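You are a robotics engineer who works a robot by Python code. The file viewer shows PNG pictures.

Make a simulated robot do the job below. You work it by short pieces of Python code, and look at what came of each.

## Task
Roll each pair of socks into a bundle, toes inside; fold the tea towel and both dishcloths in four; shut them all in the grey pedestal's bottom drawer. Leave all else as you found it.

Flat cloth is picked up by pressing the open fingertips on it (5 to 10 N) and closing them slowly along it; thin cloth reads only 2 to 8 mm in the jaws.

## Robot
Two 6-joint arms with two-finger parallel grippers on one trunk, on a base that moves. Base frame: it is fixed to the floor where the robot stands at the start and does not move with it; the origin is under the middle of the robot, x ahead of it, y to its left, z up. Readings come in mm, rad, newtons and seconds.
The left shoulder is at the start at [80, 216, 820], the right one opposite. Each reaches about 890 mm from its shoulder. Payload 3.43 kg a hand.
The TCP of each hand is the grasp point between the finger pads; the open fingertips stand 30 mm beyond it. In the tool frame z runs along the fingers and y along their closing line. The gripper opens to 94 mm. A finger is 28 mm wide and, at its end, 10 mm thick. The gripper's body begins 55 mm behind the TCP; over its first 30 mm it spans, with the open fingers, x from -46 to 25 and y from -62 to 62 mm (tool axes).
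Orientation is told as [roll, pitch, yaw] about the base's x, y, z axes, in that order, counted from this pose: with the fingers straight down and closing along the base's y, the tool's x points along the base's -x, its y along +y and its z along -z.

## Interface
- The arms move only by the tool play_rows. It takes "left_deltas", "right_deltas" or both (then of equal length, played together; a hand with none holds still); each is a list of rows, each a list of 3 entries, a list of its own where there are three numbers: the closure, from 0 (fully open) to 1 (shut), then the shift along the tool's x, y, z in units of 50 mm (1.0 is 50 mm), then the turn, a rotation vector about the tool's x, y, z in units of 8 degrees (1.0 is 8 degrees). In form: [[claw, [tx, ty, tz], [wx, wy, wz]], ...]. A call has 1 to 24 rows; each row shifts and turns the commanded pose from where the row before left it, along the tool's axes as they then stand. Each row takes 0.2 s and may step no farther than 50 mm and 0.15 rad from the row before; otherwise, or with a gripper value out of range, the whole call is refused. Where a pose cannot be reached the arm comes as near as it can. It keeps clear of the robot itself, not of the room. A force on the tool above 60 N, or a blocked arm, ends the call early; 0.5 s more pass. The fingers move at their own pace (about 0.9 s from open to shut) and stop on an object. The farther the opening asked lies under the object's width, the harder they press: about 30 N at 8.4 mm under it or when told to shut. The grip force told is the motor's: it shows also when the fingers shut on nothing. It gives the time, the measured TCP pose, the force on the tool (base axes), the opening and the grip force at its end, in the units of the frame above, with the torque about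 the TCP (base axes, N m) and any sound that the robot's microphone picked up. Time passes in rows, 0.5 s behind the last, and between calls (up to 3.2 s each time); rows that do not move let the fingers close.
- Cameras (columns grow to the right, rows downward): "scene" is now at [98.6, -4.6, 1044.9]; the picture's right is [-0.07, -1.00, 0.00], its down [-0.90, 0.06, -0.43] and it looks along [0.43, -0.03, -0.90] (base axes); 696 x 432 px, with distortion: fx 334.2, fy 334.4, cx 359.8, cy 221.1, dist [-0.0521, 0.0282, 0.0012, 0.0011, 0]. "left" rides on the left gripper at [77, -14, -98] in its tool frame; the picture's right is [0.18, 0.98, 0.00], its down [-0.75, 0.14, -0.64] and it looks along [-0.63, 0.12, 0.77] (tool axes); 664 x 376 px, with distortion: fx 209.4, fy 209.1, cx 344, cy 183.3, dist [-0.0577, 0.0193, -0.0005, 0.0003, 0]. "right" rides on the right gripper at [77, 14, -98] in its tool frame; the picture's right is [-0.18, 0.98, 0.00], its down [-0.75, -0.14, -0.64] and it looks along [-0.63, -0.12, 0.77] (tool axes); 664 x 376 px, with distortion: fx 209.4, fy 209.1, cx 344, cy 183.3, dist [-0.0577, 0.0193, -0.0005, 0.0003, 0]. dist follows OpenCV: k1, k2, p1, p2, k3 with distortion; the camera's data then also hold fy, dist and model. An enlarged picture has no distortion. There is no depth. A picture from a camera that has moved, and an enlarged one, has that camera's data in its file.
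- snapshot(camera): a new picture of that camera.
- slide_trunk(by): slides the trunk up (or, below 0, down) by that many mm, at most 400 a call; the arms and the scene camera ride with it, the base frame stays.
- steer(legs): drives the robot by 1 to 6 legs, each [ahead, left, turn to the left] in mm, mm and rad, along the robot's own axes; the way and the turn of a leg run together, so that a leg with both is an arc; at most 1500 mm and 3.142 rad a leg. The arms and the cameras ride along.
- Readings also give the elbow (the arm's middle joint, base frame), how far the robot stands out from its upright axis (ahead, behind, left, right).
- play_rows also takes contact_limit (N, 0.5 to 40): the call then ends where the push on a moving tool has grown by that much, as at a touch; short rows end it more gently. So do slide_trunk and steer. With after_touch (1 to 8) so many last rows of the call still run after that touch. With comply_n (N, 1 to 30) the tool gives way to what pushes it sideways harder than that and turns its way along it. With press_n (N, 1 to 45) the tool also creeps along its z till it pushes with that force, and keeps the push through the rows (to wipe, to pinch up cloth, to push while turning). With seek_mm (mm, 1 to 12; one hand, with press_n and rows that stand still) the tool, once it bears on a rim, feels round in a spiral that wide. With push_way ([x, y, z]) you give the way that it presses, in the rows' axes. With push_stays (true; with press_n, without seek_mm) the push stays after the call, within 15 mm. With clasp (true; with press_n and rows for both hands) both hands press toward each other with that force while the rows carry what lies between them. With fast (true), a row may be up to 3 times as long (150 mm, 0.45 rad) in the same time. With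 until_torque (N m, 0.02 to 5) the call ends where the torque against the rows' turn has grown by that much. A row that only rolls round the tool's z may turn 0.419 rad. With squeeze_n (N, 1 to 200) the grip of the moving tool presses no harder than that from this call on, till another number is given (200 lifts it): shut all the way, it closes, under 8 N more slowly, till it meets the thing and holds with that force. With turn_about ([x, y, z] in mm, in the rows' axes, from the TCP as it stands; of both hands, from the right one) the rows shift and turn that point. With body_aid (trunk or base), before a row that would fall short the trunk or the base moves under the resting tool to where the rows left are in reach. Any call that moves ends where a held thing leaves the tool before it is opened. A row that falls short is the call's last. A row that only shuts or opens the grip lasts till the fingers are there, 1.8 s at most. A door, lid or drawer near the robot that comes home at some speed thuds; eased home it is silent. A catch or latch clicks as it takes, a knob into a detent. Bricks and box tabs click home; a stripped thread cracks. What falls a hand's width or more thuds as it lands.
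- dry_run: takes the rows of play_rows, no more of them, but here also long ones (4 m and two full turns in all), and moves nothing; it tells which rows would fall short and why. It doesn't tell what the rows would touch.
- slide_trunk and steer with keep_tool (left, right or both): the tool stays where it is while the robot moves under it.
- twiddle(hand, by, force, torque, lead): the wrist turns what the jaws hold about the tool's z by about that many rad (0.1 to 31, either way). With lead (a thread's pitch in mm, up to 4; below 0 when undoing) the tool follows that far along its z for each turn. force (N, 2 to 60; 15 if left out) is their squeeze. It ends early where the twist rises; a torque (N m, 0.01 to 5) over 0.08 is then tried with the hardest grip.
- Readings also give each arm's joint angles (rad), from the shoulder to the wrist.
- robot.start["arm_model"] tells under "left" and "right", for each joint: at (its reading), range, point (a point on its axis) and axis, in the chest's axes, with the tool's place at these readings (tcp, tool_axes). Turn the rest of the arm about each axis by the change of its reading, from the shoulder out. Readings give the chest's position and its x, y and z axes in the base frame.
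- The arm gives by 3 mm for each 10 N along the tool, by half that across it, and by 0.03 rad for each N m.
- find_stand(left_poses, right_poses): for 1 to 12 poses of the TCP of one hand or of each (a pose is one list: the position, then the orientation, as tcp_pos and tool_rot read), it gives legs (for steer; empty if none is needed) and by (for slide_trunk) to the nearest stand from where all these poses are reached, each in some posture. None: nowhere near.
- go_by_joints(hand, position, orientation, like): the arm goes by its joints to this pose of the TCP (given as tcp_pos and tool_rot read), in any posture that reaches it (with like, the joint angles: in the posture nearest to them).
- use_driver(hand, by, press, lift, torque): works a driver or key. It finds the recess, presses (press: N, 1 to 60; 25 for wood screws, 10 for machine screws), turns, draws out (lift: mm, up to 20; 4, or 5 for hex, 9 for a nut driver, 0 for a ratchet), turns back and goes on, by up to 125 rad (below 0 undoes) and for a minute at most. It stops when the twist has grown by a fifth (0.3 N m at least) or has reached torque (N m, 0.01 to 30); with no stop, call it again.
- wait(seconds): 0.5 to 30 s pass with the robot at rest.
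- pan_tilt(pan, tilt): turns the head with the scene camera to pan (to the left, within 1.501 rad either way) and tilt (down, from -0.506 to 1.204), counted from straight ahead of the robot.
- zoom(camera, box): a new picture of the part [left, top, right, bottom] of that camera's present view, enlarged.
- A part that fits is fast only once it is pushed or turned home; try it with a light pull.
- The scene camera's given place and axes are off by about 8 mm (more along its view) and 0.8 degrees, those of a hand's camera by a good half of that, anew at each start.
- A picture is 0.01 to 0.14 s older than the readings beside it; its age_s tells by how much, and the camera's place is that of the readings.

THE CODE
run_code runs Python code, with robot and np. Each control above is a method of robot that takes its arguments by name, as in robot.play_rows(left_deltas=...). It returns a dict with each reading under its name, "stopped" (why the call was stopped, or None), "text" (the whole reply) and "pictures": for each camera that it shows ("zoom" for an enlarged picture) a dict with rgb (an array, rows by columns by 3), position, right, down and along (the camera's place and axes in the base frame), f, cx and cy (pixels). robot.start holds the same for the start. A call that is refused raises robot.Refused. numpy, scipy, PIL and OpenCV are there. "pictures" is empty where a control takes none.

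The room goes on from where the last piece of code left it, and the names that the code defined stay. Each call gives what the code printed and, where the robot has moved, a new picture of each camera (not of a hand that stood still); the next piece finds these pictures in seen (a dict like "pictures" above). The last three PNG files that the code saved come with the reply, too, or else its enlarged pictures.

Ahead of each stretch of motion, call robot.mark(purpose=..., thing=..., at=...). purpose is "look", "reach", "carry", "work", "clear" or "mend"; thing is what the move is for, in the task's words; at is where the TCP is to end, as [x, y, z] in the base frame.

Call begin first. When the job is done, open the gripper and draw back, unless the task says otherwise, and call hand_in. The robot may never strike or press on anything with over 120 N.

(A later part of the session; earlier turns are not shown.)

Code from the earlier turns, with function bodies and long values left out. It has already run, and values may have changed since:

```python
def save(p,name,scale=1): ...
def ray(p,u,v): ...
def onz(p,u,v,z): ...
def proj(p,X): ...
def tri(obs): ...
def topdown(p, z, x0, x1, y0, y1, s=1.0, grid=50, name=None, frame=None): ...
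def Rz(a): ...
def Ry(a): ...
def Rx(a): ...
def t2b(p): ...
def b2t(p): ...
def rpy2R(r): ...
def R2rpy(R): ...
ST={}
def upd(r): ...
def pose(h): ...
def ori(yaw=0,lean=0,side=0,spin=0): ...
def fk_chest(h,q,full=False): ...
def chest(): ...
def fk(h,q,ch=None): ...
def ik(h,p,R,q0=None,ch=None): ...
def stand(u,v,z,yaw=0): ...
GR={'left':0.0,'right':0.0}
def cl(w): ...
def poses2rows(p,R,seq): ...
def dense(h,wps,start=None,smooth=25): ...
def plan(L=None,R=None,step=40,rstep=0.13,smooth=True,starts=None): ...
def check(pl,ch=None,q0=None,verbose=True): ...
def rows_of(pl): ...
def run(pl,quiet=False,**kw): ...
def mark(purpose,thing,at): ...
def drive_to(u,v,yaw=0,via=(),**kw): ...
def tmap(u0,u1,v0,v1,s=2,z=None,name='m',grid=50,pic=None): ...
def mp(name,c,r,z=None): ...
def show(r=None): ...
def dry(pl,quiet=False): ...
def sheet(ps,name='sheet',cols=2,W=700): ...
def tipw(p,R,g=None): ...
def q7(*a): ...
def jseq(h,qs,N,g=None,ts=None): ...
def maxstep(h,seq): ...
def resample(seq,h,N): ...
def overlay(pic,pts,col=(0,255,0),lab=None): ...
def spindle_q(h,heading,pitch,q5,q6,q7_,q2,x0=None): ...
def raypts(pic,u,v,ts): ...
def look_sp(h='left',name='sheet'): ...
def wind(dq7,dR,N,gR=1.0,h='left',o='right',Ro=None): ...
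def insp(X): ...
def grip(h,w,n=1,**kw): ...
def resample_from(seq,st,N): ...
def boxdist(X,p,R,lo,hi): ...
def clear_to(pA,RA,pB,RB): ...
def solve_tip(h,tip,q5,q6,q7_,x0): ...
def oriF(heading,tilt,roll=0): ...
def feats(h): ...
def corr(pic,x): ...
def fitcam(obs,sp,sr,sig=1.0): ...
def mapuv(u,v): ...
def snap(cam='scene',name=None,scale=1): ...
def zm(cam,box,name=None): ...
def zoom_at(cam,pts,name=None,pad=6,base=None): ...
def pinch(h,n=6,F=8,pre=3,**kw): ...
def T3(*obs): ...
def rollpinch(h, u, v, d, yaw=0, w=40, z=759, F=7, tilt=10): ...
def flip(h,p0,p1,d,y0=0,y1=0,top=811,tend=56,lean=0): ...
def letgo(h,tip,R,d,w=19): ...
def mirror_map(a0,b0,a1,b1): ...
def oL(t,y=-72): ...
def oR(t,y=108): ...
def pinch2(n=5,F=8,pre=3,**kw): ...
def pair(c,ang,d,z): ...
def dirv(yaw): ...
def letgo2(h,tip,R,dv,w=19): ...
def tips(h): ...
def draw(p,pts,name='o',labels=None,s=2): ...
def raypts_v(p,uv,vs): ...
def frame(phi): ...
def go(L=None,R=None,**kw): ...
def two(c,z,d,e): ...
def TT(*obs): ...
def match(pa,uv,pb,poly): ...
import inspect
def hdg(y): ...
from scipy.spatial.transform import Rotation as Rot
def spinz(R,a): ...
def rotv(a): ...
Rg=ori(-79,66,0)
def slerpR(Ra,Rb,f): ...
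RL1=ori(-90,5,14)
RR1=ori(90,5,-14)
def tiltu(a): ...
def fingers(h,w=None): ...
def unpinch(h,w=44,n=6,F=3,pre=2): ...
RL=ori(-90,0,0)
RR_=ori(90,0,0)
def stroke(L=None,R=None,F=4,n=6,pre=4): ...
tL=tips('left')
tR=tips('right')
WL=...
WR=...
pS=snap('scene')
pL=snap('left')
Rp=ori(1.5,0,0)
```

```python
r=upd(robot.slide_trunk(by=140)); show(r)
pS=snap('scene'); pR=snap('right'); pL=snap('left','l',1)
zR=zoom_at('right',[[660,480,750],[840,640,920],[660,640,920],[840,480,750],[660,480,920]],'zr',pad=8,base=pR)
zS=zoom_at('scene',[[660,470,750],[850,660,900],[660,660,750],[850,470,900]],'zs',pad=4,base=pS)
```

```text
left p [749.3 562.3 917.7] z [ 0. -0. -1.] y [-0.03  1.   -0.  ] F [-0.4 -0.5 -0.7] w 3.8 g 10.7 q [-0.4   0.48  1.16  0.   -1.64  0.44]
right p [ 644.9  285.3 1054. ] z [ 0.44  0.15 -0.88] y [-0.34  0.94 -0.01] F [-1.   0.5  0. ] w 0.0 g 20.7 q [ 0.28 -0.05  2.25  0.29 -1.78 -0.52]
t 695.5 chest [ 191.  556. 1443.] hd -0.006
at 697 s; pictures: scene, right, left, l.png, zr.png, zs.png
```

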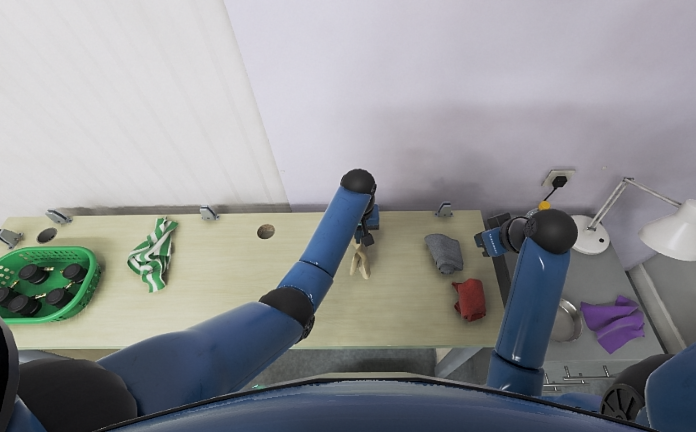

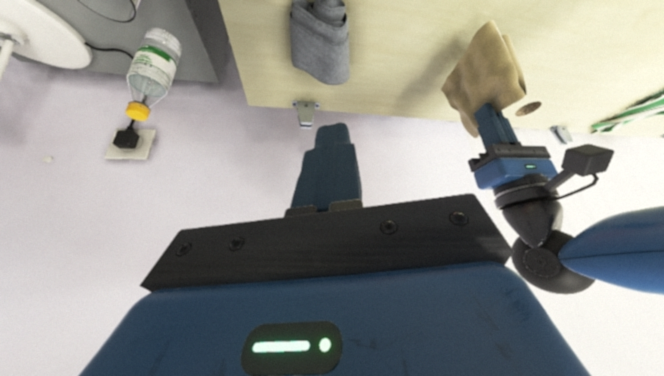

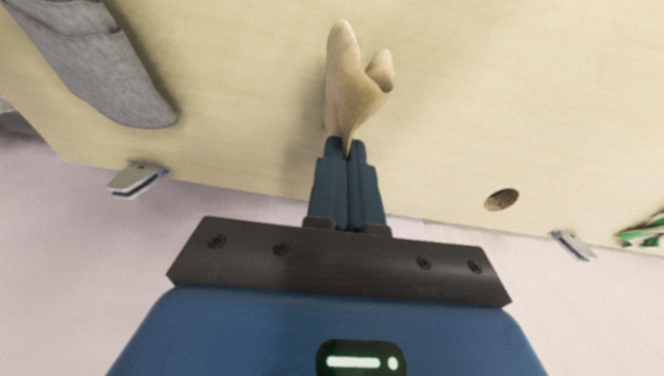

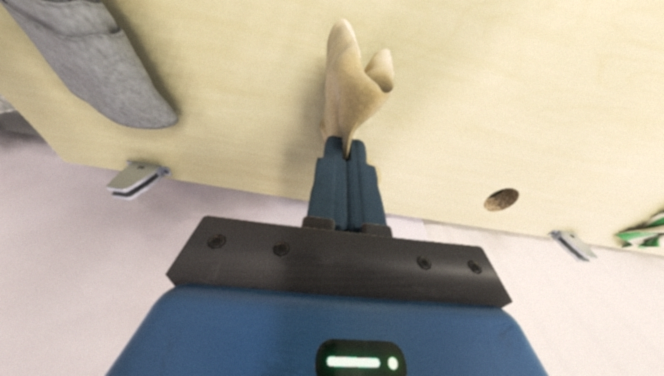

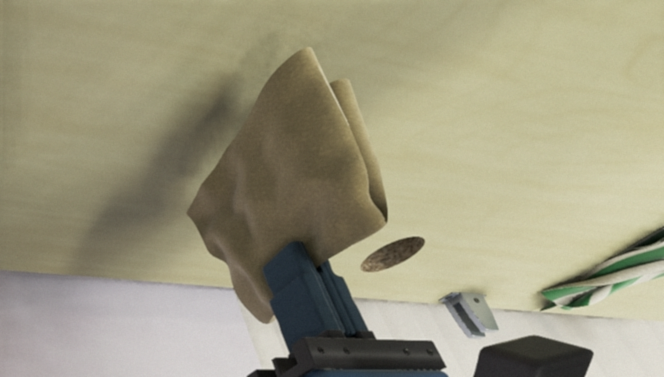

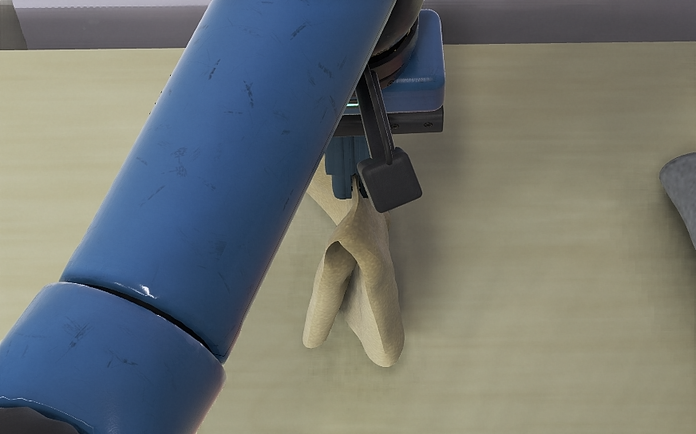

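```python
def Ry(side,yaw=0): return ori(yaw,0,side)
W1=[tipw([690,740,898],Ry(0,1),1.0),tipw([620,1000,898],Ry(0),1.0),tipw([586,1190,890],Ry(2),1.0)]
W2=[tipw([585,1192,866],Ry(4),1.0),tipw([585,1165,840],Ry(16),1.0),tipw([585,1125,805],Ry(33),1.0),tipw([585,1092,777],Ry(47),1.0),tipw([585,1074,764],Ry(54),1.0)]
pl=plan(W1+W2,None,36,0.13,True); t=dry(pl,True); print(t); check(pl)
if 'short' not in t:
    mark('carry','beige dishcloth, folded',[585,1050,782])
    r=go(W1,None,step=36,rstep=0.13,quiet=True)
    r=go(W2,None,step=16,rstep=0.11)
    pS=snap('scene'); zS=zoom_at('scene',[[500,1030,750],[690,1240,750],[500,1240,750],[690,1030,750]],'zs',pad=4,base=pS)
    zL=zm('left',[260,30,520,220],'zl')
```

```text
Traceback (most recent call last):
  File "code256", line 1, in Ry
    def Ry(side,yaw=0): return ori(yaw,0,side)
                               ~~~^^^^^^^^^^^^
  File "code256", line 1, in Ry
    def Ry(side,yaw=0): return ori(yaw,0,side)
                               ~~~^^^^^^^^^^^^
  File "code256", line 1, in Ry
    def Ry(side,yaw=0): return ori(yaw,0,side)
                               ~~~^^^^^^^^^^^^
RecursionError: maximum recursion depth exceeded
at 697 s; pictures: none, as the robot has not moved
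```

```python
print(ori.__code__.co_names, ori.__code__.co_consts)
print(Rx(0.3).round(3),Rz(0.3).round(3))
def Ry(a): return Rot.from_rotvec([0,a,0]).as_matrix()
print(ori(-62,84,0).round(2)); print(np.abs(ori(90,14,-46)-Rot.from_matrix(ori(90,14,-46)).as_matrix()).max())
print(np.abs(ori(-79,66,0)-Rg).max(), np.abs(ori(-90,5,14)-RL1).max(), np.abs(ori(90,5,-14)-RR1).max())
# names that the helpers rely on, so that I never reuse them
import types
used=set()
for k,f in list(globals().items()):
    if isinstance(f,types.FunctionType) and f.__globals__ is globals():
        def walk(c):
            used.update(n for n in c.co_names if n in globals())
            for x in c.co_consts:
                if isinstance(x,types.CodeType): walk(x)
        walk(f.__code__)
print(sorted(used))
```

```text
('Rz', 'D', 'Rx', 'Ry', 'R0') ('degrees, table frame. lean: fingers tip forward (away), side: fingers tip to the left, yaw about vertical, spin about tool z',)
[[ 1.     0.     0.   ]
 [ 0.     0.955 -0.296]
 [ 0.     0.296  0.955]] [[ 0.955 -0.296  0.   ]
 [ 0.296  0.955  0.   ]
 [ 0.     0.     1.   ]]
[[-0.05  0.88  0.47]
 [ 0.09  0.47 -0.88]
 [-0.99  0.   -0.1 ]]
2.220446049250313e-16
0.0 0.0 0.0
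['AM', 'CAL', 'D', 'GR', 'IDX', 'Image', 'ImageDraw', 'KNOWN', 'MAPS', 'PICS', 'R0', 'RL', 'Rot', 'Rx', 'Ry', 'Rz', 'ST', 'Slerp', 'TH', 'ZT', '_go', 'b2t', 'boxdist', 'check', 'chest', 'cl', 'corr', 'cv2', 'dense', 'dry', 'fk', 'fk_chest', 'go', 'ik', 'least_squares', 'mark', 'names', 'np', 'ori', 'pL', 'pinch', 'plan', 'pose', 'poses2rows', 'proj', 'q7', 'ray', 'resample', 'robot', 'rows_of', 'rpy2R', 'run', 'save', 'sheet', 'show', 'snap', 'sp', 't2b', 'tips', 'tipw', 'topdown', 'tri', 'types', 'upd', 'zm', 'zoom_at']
at 697 s; pictures: none, as the robot has not moved
```

```python
_PROT={k:globals()[k] for k in ['AM','CAL','D','IDX','R0','Rot','Rx','Ry','Rz','TH','ZT','_go','b2t','t2b','check','chest','cl','corr','dense','dry','fk','ik','ori','plan','pose','poses2rows','proj','ray','resample','rows_of','run','save','show','snap','tips','tipw','tri','upd','zm','mark']}
_go2=go
def go(L=None,R=None,**kw):
    bad=[k for k,v in _PROT.items() if globals()[k] is not v]
    assert not bad, bad
    return _go2(L,R,**kw)
W1=[tipw([690,740,898],ori(1,0,0),1.0),tipw([620,1000,898],ori(0,0,0),1.0),tipw([586,1190,890],ori(0,0,2),1.0)]
W2=[tipw([585,1192,866],ori(0,0,4),1.0),tipw([585,1165,840],ori(0,0,16),1.0),tipw([585,1125,805],ori(0,0,33),1.0),tipw([585,1092,777],ori(0,0,47),1.0),tipw([585,1074,764],ori(0,0,54),1.0)]
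pl=plan(W1+W2,None,36,0.13,True); check(pl)
mark('carry','beige dishcloth, folded',[585,1050,782])
r=go(W1,None,step=36,rstep=0.13,quiet=True)
r=go(W2,None,step=16,rstep=0.11)
pS=snap('scene'); zS=zoom_at('scene',[[500,1030,750],[690,1240,750],[500,1240,750],[690,1030,750]],'zs',pad=4,base=pS)
zL=zm('left',[260,30,520,220],'zl')
```

```text
left 26 rows; max err 0.0 at 25 min [-0.35  0.07  0.98 -1.1  -1.83 -0.91] max [ 0.92  0.44  1.71  0.   -1.01  0.38] end [ 0.36  0.09  0.98 -1.1  -1.02  0.25]
left p [ 585.1 1048.8  781.4] z [ 0.    0.81 -0.58] y [0.   0.58 0.81] F [1.3 3.4 0.4] w 3.8 g 10.6 q [ 0.35  0.09  0.98 -1.11 -1.02  0.25]
right p [ 644.9  285.3 1054.5] z [ 0.44  0.15 -0.88] y [-0.34  0.94 -0.01] F [-0.9 -1.3  1.4] w 0.0 g 20.4 q [ 0.28 -0.05  2.25  0.29 -1.78 -0.52]
t 704.4 chest [ 191.  556. 1443.] hd -0.006
at 705 s; pictures: scene, left, zs.png, zl.png
```

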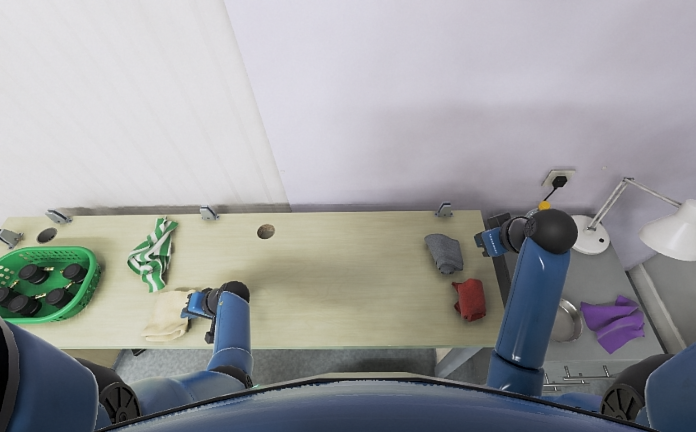

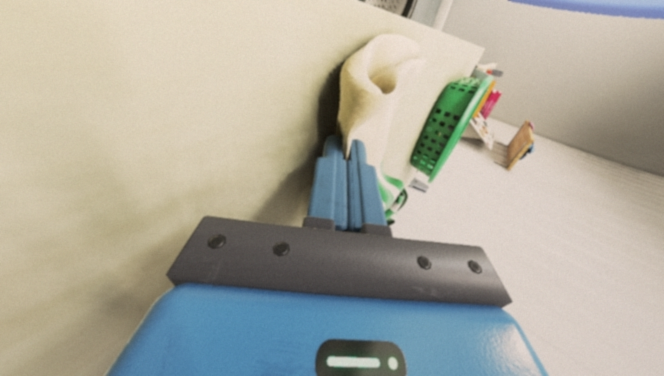

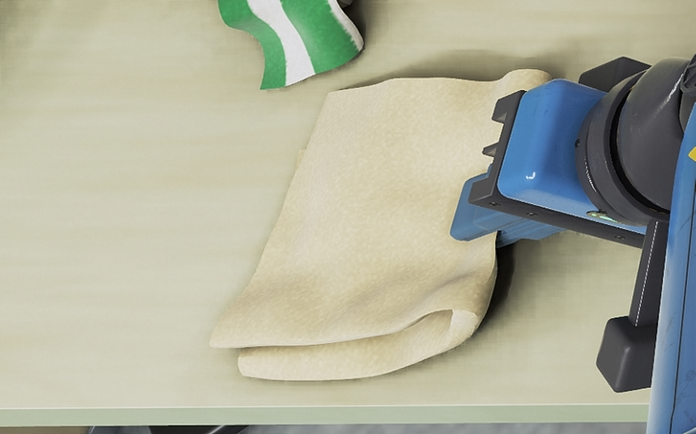

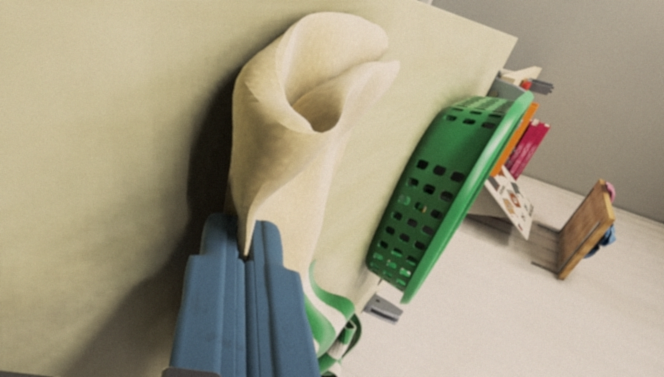

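```python
tL=tips('left'); Rr=ori(0,0,54)
W=[tipw(tL+[0,0,2],Rr,cl(12)),tipw(tL+[0,0,4],Rr,cl(18)),tipw(tL+[0,-3,4],Rr,cl(18)),tipw(tL+[0,-18,5],Rr,cl(18)),tipw(tL+[0,-38,12],ori(0,0,52),cl(18))]
mark('clear','beige dishcloth',[600,940,880])
r=go(W,None,step=14,smooth=False,quiet=True)
r=go([tipw([595,985,830],ori(0,8,36),cl(24)),tipw([620,930,890],ori(0,18,18),cl(30))],None,step=30,quiet=True)
pS=snap('scene'); zS=zoom_at('scene',[[500,1030,750],[690,1240,750],[500,1240,750],[690,1030,750]],'zs',pad=4,base=pS)
tmap(490,700,1020,1240,3,pic=zS,name='m')
zP=zm('scene',[560,270,670,370],'zp')
```

```text
at 709 s; pictures: scene, left, zs.png, m.png, zp.png
```

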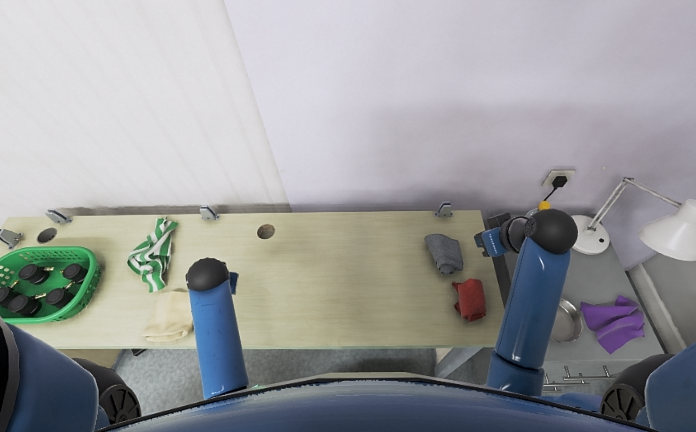

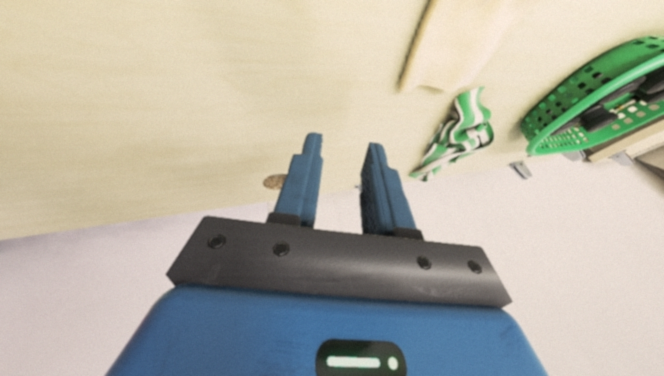

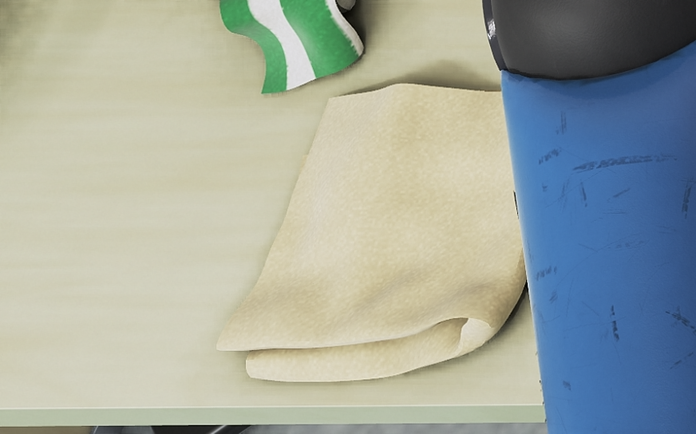

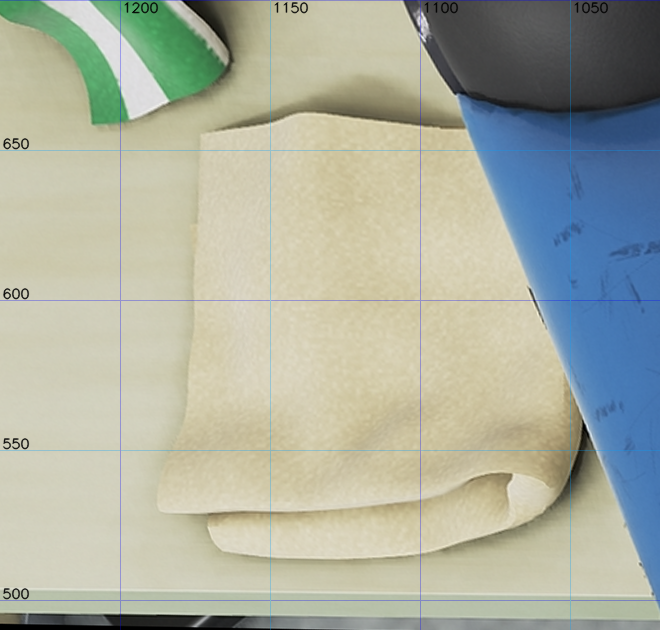

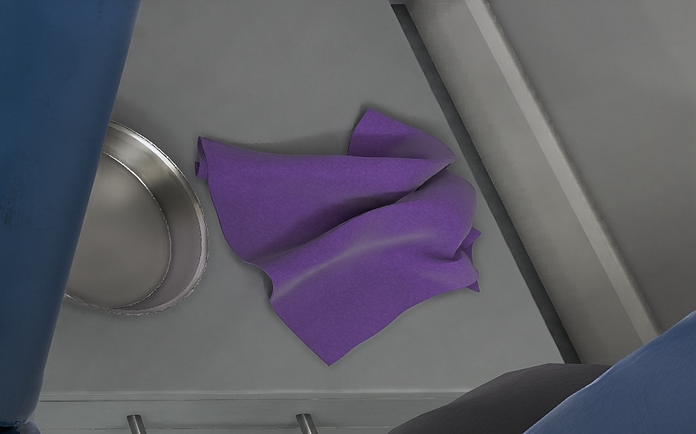

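```python
zT=zm('scene',[115,208,195,298],'zt'); zTL=zm('left',[400,78,510,190],'ztl')
tmap(650,930,1130,1340,3.5,z=755,pic=zT,name='m')
```

```text
at 709 s; pictures: zt.png, ztl.png, m.png
```

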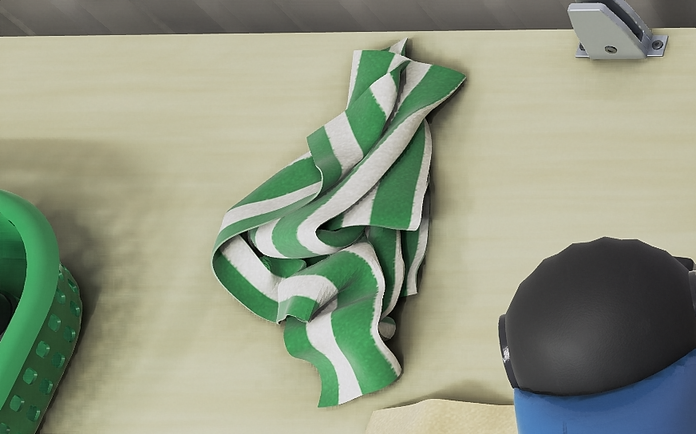

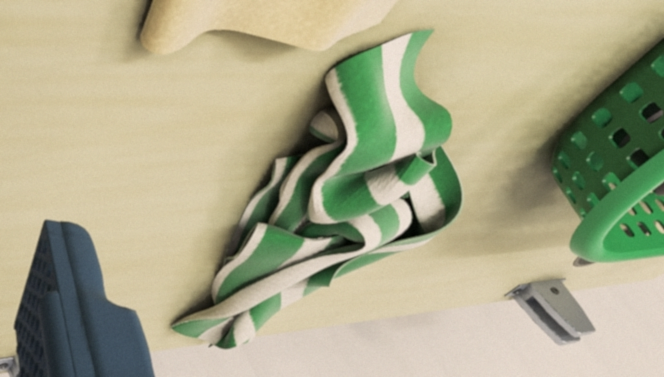

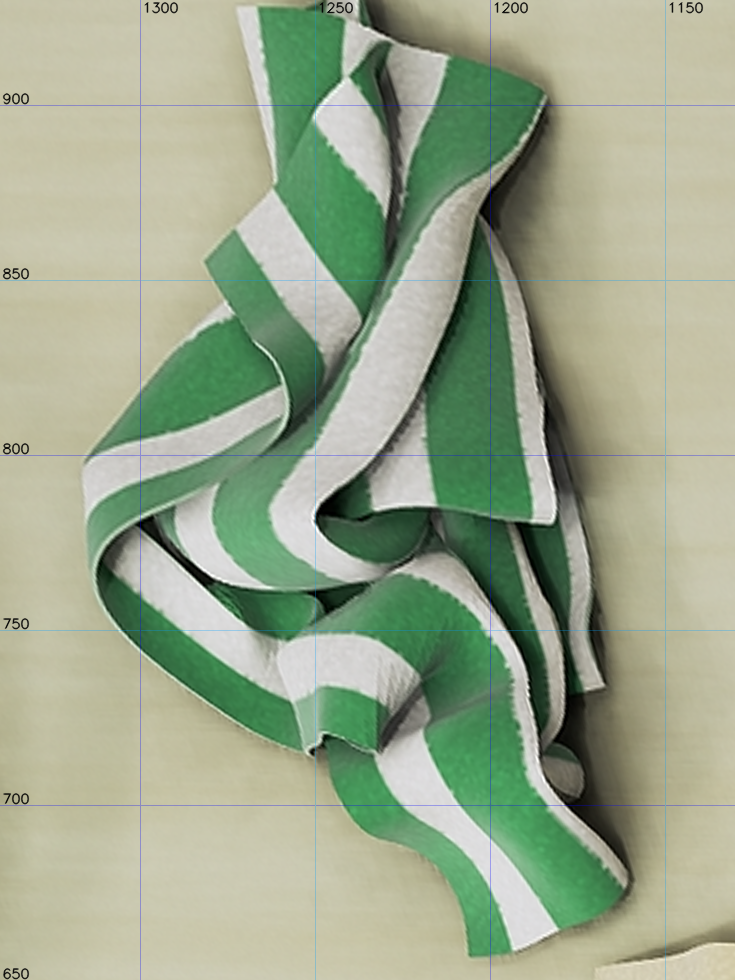

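```python
print('G1',TT((zT,318,407),(zTL,435,29)),'G2',TT((zT,306,138),(zTL,329,287)))
pe=[(435,29),(420,50),(414,75),(425,95),(448,110),(451,130),(442,146)]
for q in [(321,385),(312,366),(295,358),(284,340),(285,322)]:
    m=match(zT,q,zTL,pe); print('green',q,m[0].round(0),round(m[1],1))
pe=[(435,29),(412,33),(380,46),(350,57),(327,75)]
for q in [(340,404),(362,396),(385,387),(400,373)]:
    m=match(zT,q,zTL,pe); print('cross',q,m[0].round(0),round(m[1],1))
pe=[(442,146),(455,170),(462,200),(450,222),(420,238),(385,250),(350,258),(335,270),(329,287)]
for q in [(277,323),(240,303),(215,270),(222,243),(260,222),(300,205),(322,185),(315,160)]:
    m=match(zT,q,zTL,pe); print('green2',q,m[0].round(0),round(m[1],1))
```

```text
G1 (array([ 656.611, 1205.453,  754.967]), 0.1) G2 (array([ 836.966, 1265.053,  779.38 ]), 3.5)
green (321, 385) [ 671. 1208.  756.] 0.0
green (312, 366) [ 681. 1214.  762.] 0.0
green (295, 358) [ 695. 1240.  744.] 0.0
green (284, 340) [ 686. 1216.  791.] 0.0
green (285, 322) [ 697. 1221.  791.] 1.5
cross (340, 404) [ 658. 1191.  757.] 0.0
cross (362, 396) [ 662. 1177.  759.] 0.0
cross (385, 387) [ 667. 1165.  759.] 0.0
cross (400, 373) [ 677. 1159.  758.] 0.0
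green2 (277, 323) [ 699. 1227.  789.] 0.0
green2 (240, 303) [ 727. 1278.  759.] 0.0
green2 (215, 270) [ 738. 1282.  786.] 0.0
green2 (222, 243) [ 751. 1276.  798.] 0.1
green2 (260, 222) [ 766. 1256.  798.] 0.1
green2 (300, 205) [ 780. 1238.  794.] 0.2
green2 (322, 185) [ 792. 1225.  798.] 0.1
green2 (315, 160) [ 813. 1241.  793.] 1.1
at 709 s; pictures: none, as the robot has not moved
```

```python
mark('reach','tea towel, near corner',[668,1193,783])
r=upd(robot.slide_trunk(by=-60))
print(tips('left'),tips('right'))
Rp=ori(30,0,0)
W=[tipw([640,1050,845],ori(12,10,10),cl(36)),tipw([664,1165,835],ori(26,4,4),cl(38)),tipw([667,1193,812],Rp,cl(38))]
pl=plan(W+[tipw([667,1193,753],Rp,cl(38))],None,30,0.13,True); check(pl)
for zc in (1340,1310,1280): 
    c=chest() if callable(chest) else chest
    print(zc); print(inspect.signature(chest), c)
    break
```

```text
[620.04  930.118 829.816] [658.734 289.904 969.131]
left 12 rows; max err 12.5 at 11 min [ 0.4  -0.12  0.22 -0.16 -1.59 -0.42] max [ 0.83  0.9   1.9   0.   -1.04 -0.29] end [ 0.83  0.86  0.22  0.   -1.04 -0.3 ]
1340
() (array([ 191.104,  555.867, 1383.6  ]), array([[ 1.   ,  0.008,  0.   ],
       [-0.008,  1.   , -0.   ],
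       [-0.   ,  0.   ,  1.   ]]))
at 710 s; pictures: scene, right, left
```

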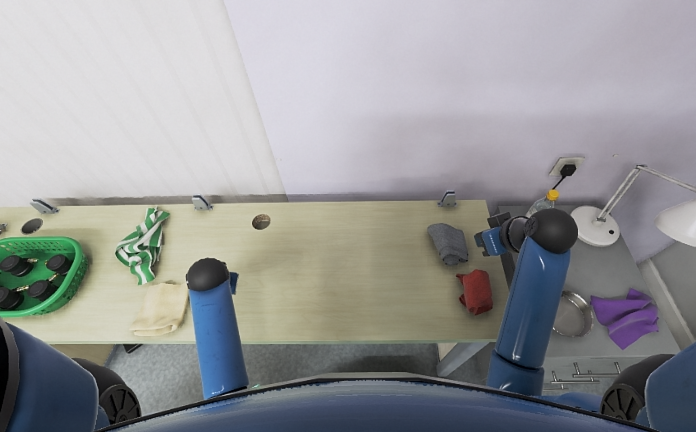

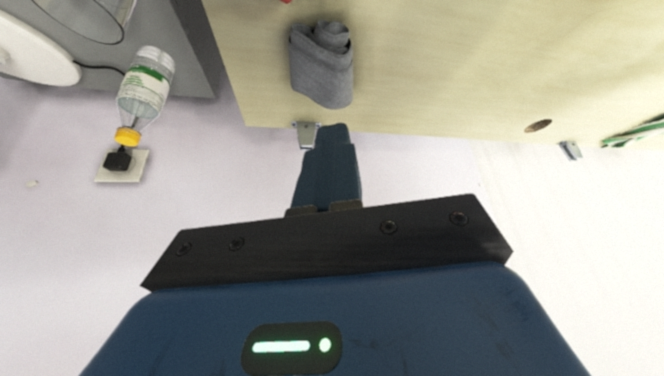

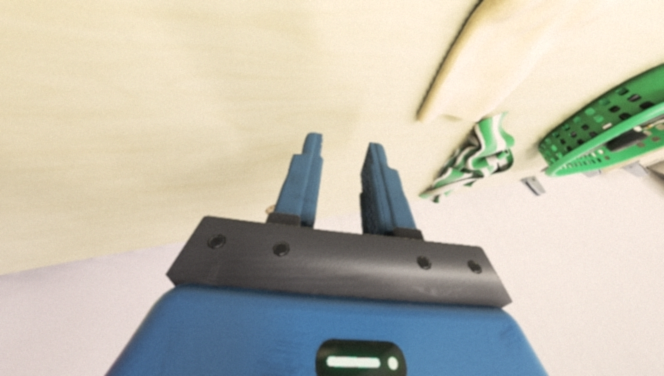

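```python
W=[tipw([640,1050,858],ori(12,10,10),cl(36)),tipw([667,1193,862],Rp,cl(38))]
r=go(W,None,step=34,rstep=0.13,quiet=True)
r=upd(robot.slide_trunk(by=-60)); print(tips('left'))
pL=snap('left'); zL=zm('left',[240,20,460,200],'zl'); tmap(620,740,1130,1260,6,z=755,pic=zL,name='m',grid=20)
```

```text
[ 667.303 1193.305  800.6  ]
at 714 s; pictures: scene, right, left, zl.png, m.png
```

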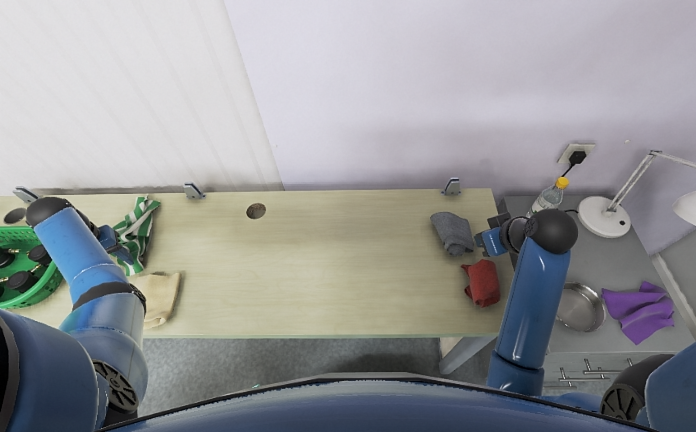

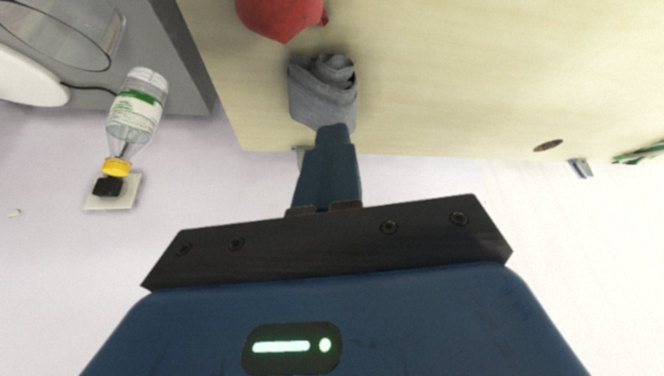

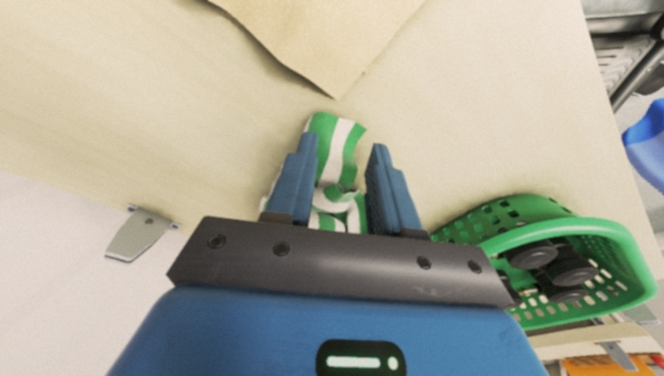

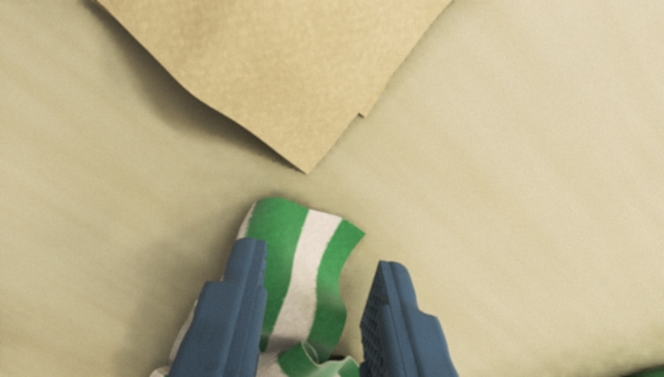

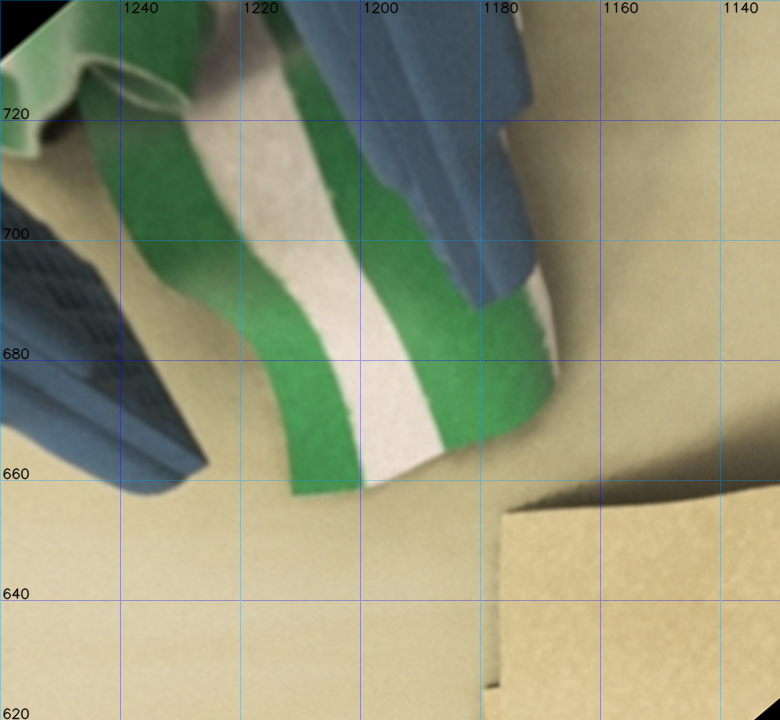

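```python
Rp=ori(22,0,0)
r=go([tipw([674,1201.5,775],Rp,cl(35)),tipw([674.5,1201.7,754],Rp,cl(35))],None,step=18,quiet=True)
pinch('left',n=7,F=7)
zL=zm('left',[280,70,410,190],'zl')
```

```text
pinch left [ 675.3 1201.8  784.1] w 10.7 g 28.7 F [ 1.3 -0.1  7.7]
at 719 s; pictures: scene, left, zl.png
```

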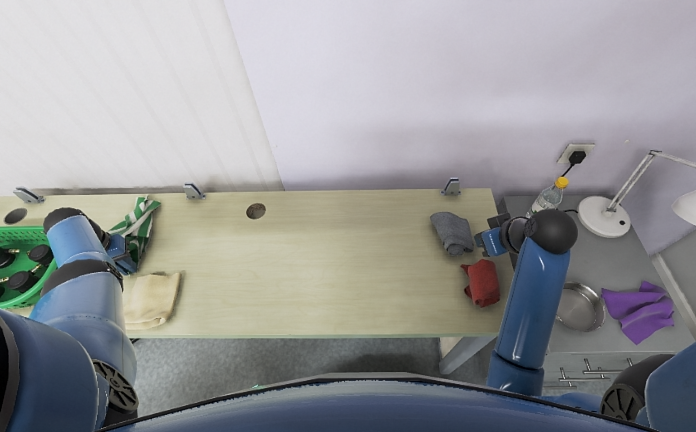

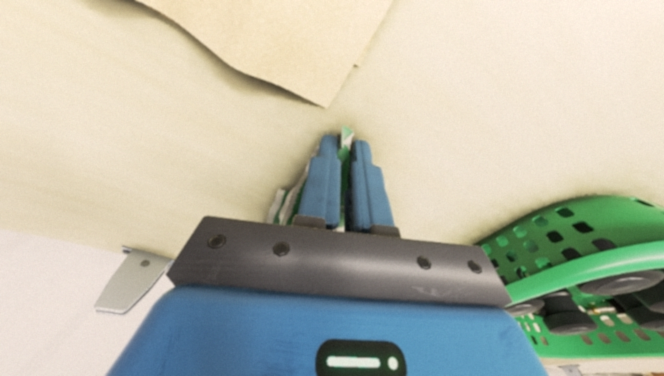

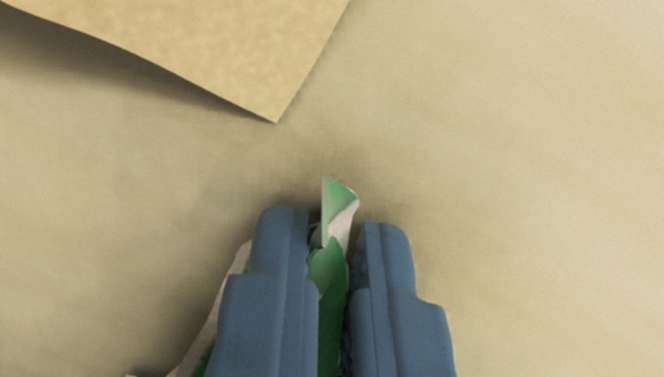

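```python
mark('carry','tea towel',[750,690,1280])
r=go([tipw([690,1195,790],ori(22,4,0),1.0),tipw([745,1165,860],ori(22,18,6),1.0)],None,step=24,quiet=True)
r=upd(robot.slide_trunk(by=140)); print(tips('left'),ST['left_grip_width'])
W=[tipw([785,1080,1100],ori(15,42,6),1.0),tipw([795,920,1200],ori(2,60,2),1.0),tipw([785,760,1255],ori(-10,70,0),1.0),tipw([775,690,1265],ori(-14,72,0),1.0)]
WR=[tipw([640,340,1000],ori(40,50,0),cl(30)),tipw([620,400,960],ori(55,66,0),cl(30))]
pl=plan(W,WR,32,0.12,True); t=dry(pl,True); print(t); check(pl)
if 'short' not in t:
    r=go(W,WR,step=32,rstep=0.12)
```

```text
[ 744.399 1164.706  994.607] 10.5
Traceback (most recent call last):
  File "code265", line 6, in <module>
    pl=plan(W,WR,32,0.12,True); t=dry(pl,True); print(t); check(pl)
IndexError: list index out of range
at 723 s; pictures: scene, right, left
```

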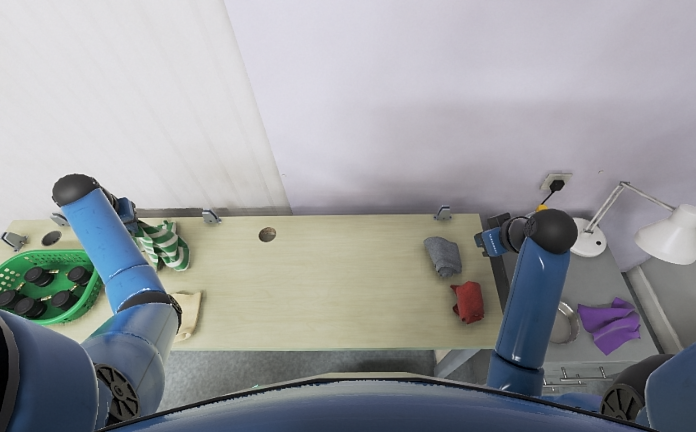

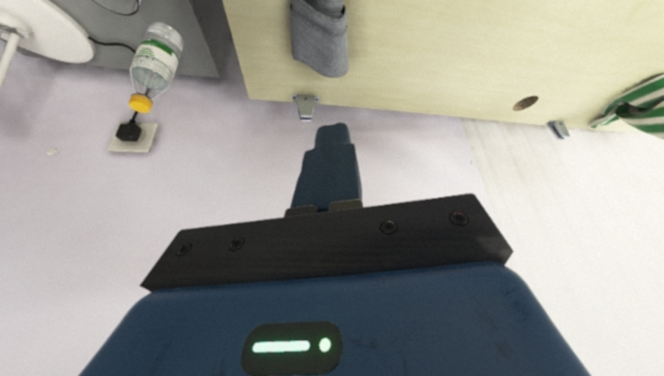

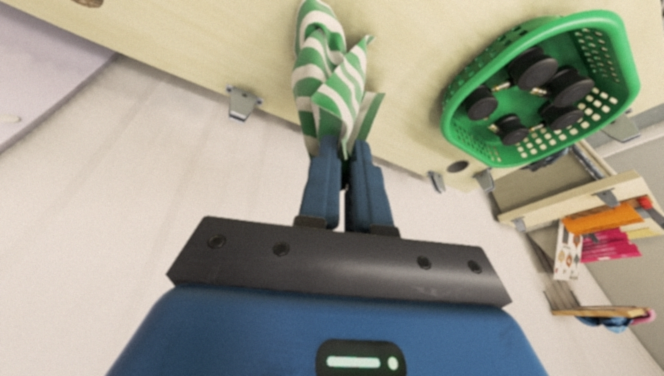

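```python
WR=[tipw([650,315,1035],ori(28,38,0),cl(10)),tipw([638,345,1015],ori(37,48,0),cl(20)),tipw([626,385,995],ori(46,58,0),cl(30)),tipw([620,410,985],ori(52,64,0),cl(30))]
pl=plan(W,WR,32,0.12,True); t=dry(pl,True); print(t); check(pl)
if 'short' not in t:
    r=go(W,WR,step=32,rstep=0.12)
```

```text
every row is in reach
left 18 rows; max err 0.0 at 0 min [-0.09  0.08  1.42  0.04 -1.5  -0.35] max [ 0.68  0.49  2.42  0.31 -1.25 -0.09] end [-0.09  0.08  2.42  0.15 -1.25 -0.09]
right 18 rows; max err 0.0 at 16 min [ 0.3  -0.32  1.95  0.33 -1.74 -1.41] max [ 0.41 -0.08  2.26  1.09 -1.36 -0.56] end [ 0.4  -0.32  1.95  1.09 -1.37 -1.41]
left p [ 745.2  695.3 1273.3] z [ 0.92 -0.23 -0.31] y [0.24 0.97 0.  ] F [-2.3  1.3 -0.4] w 10.7 g 28.8 q [-0.09  0.08  2.42  0.15 -1.25 -0.1 ]
right p [603.  388.2 999.3] z [ 0.55  0.71 -0.44] y [-0.79  0.62  0.  ] F [ 1.3 -0.9 -0.5] w 30.0 g 0.1 q [ 0.4  -0.32  1.95  1.09 -1.37 -1.4 ]
t 728.4 chest [ 191.  555. 1463.] hd -0.006
at 728 s; pictures: scene, right, left
```

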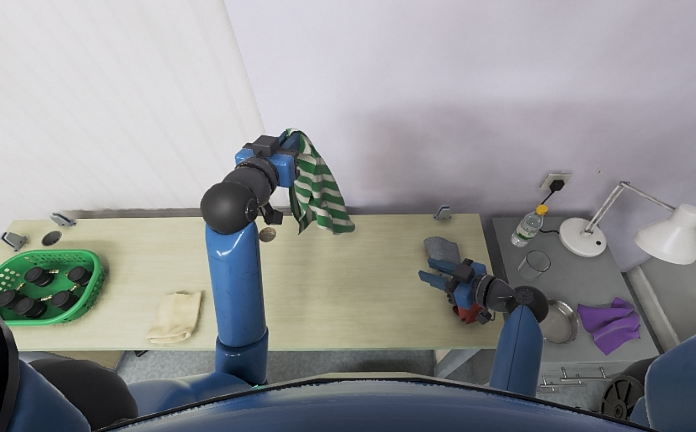

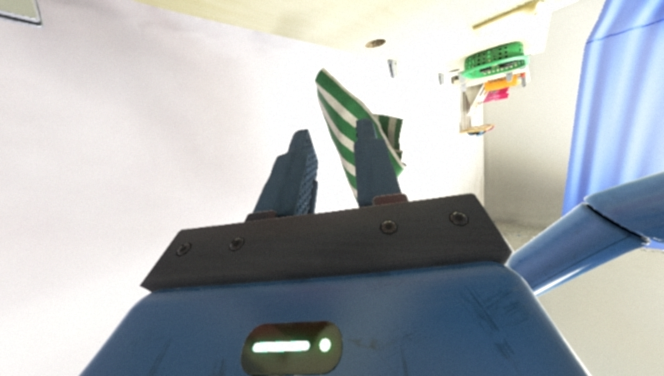

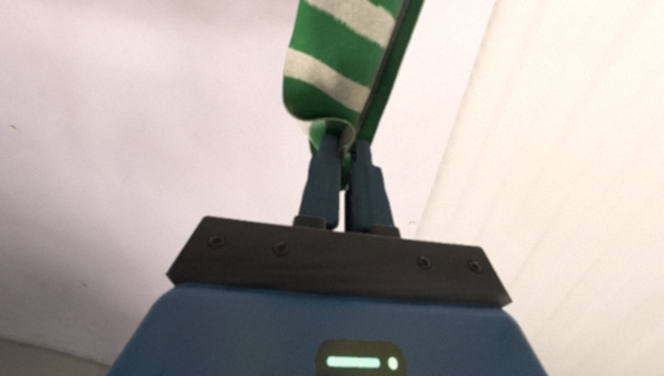

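```python
pS=snap('scene'); pR=snap('right','r',2)
zS=zm('scene',[255,120,375,250],'zs'); zR=zm('right',[290,40,440,210],'zr')
```

```text
at 733 s; pictures: r.png, zs.png, zr.png
```

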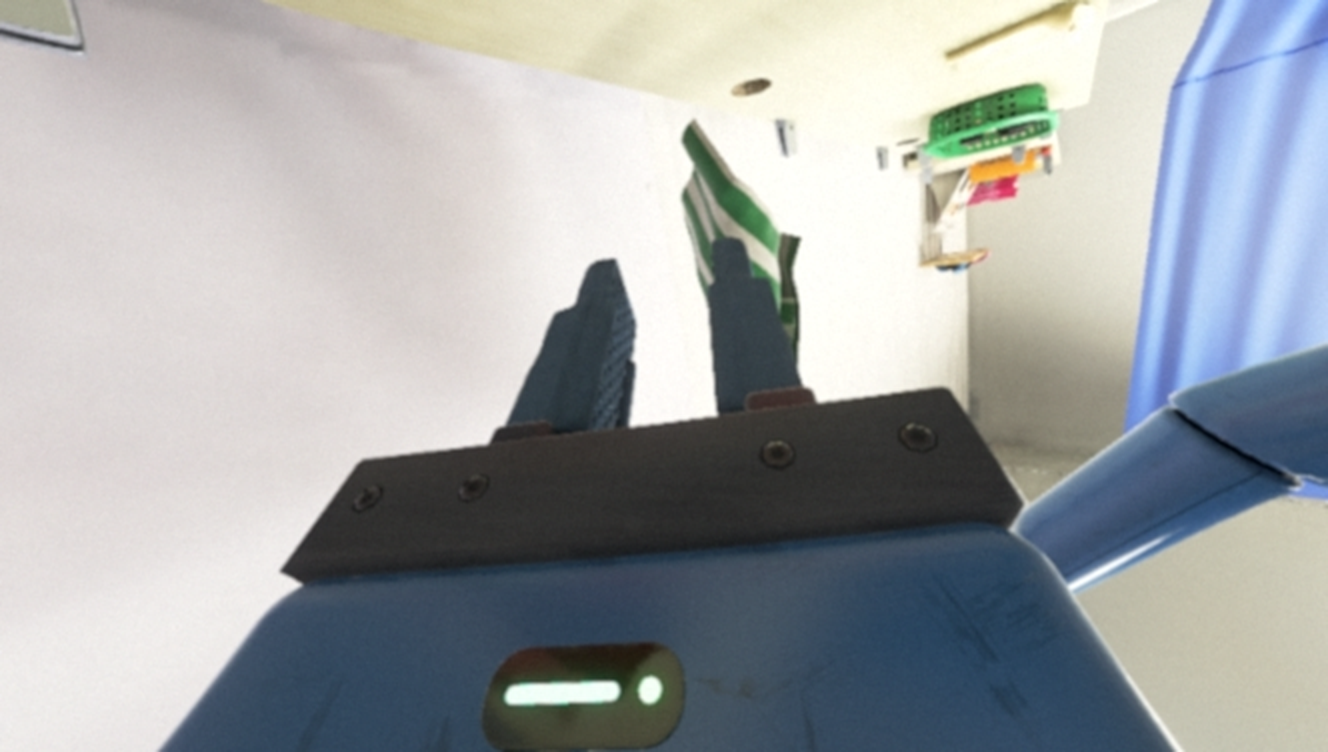

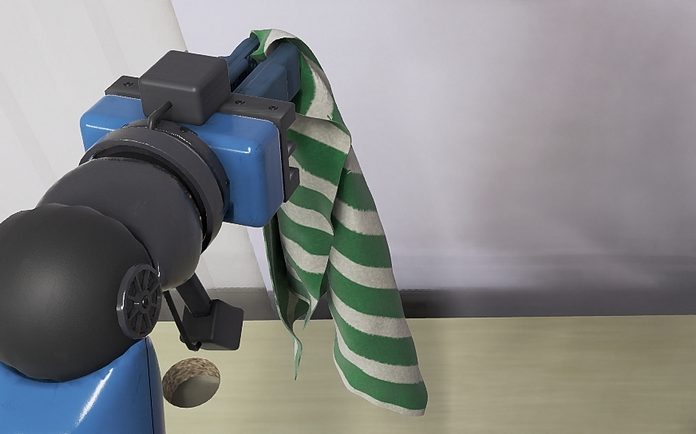

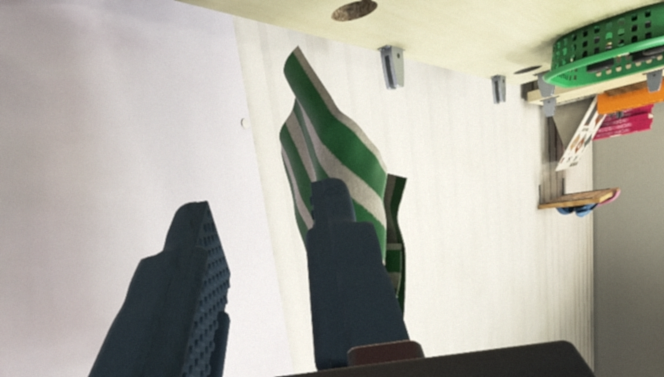

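```python
print(tips('left'))
for a in [(423,412),(296,380),(348,390)]:
    for b in [(298,46),(408,178),(387,175)]:
        X=TT((zS,*a),(zR,*b)); print(a,b,X[0].round(),X[1])
zS2=zm('scene',[285,190,360,250],'zs2'); zR2=zm('right',[335,50,415,180],'zr2')
```

```text
[ 772.915  688.436 1264.04 ]
(423, 412) (298, 46) [769. 630. 856.] 1.6
(423, 412) (408, 178) [691. 623. 978.] 7.0
(423, 412) (387, 175) [701. 621. 971.] 1.4
(296, 380) (298, 46) [849. 752. 806.] 14.9
(296, 380) (408, 178) [733. 720. 973.] 1.2
(296, 380) (387, 175) [747. 719. 963.] 8.7
(348, 390) (298, 46) [817. 700. 828.] 8.0
(348, 390) (408, 178) [717. 680. 975.] 3.3
(348, 390) (387, 175) [729. 679. 967.] 3.4
at 734 s; pictures: zs2.png, zr2.png
```

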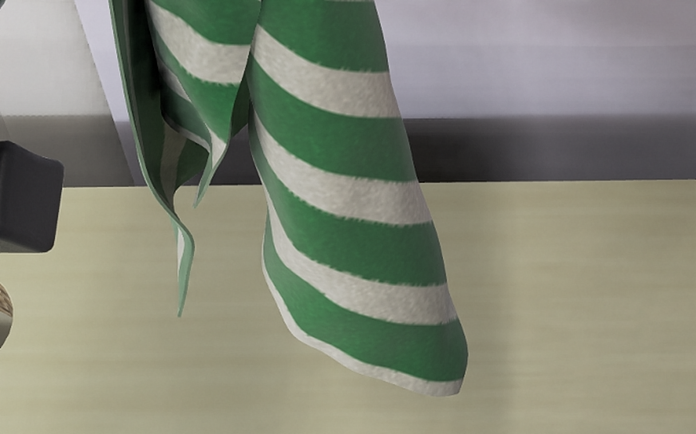

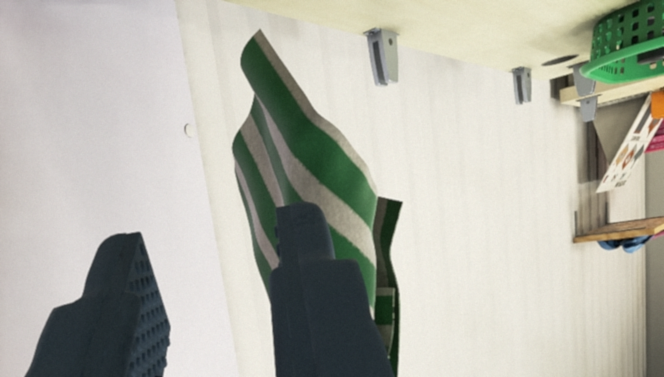

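```python
t0=tips('left'); RL0=pose('left')[1]; Gc=np.array([733,720,973.])-t0
ang=52; tp=np.array([790,640,1264.]); Gn=tp+rotv(ang)@Gc; print(Gn)
WL=[tipw(t0+(tp-t0)*f,rotv(ang*f)@RL0,1.0) for f in (0.33,0.66,1)]
WR=[tipw([640,445,985],ori(58,70,0),cl(30)),tipw([672,495,982],ori(63,76,0),cl(30)),tipw(Gn-85*hdg(67)+[0,0,8],ori(67,80,0),cl(30))]
pl=plan(WL,WR,18,0.08,True); t=dry(pl,True); print(t); check(pl)
if 'short' not in t:
    mark('reach','tea towel, second corner',list(Gn))
    r=go(WL,WR,step=18,rstep=0.08)
```

```text
[740.553 627.979 972.96 ]
every row is in reach
left 12 rows; max err 0.0 at 0 min [-0.66  0.08  1.92 -1.18 -1.62 -0.  ] max [-0.16  0.41  2.42 -0.   -1.24  0.78] end [-0.66  0.41  1.92 -1.18 -1.62  0.78]
right 12 rows; max err 0.0 at 11 min [-0.   -0.3   1.43  1.12 -1.36 -1.64] max [ 0.38  0.    1.92  1.44 -1.16 -1.42] end [-0.    0.    1.43  1.44 -1.16 -1.64]
left p [ 768.   622.4 1273.1] z [ 0.75  0.59 -0.31] y [-0.62  0.79  0.  ] F [-0.8  2.3 -1. ] w 10.3 g 28.2 q [-0.66  0.41  1.92 -1.18 -1.62  0.78]
right p [695.6 523.5 986.7] z [ 0.38  0.91 -0.17] y [-0.92  0.39 -0.  ] F [-1.1 -0.4  0. ] w 30.0 g 0.1 q [-0.    0.    1.44  1.44 -1.16 -1.64]
t 737.3 chest [ 191.  556. 1463.] hd -0.006
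at 737 s; pictures: scene, right, left
```

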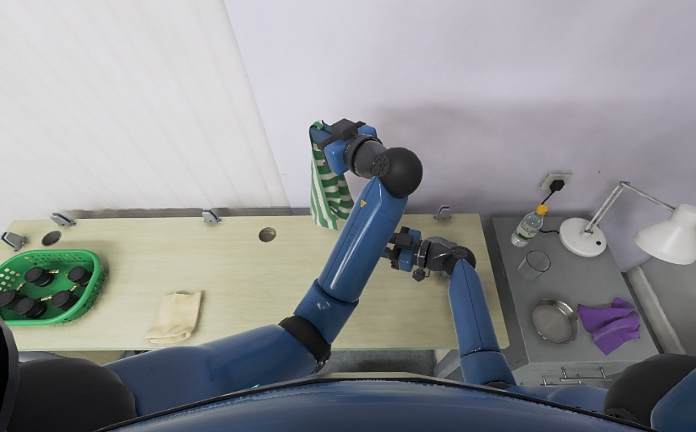

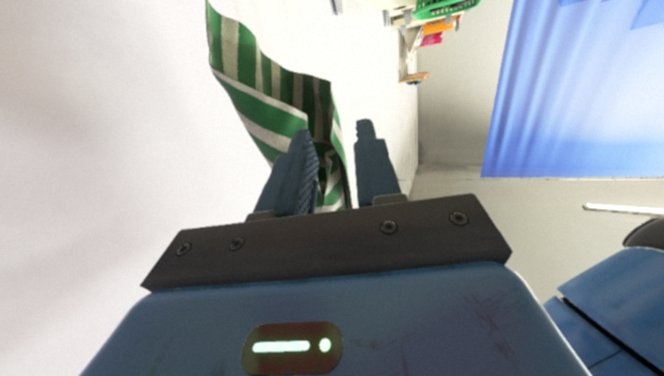

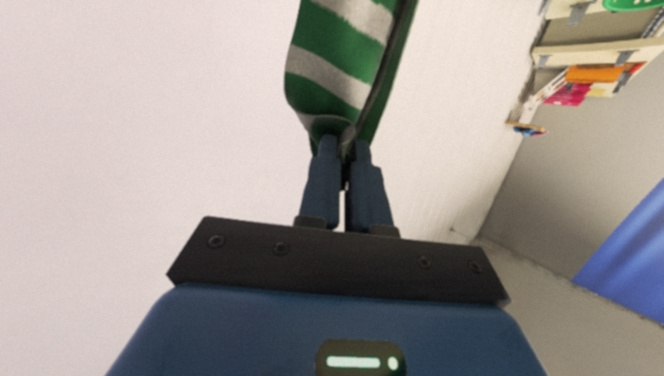

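```python
pS=snap('scene'); pR=snap('right','r',1)
zS=zoom_at('scene',[Gn+[-60,-90,-30],Gn+[60,90,80]],'zs',pad=6,base=pS); zR=zm('right',[270,60,400,200],'zr')
```

```text
at 740 s; pictures: r.png, zs.png, zr.png
```

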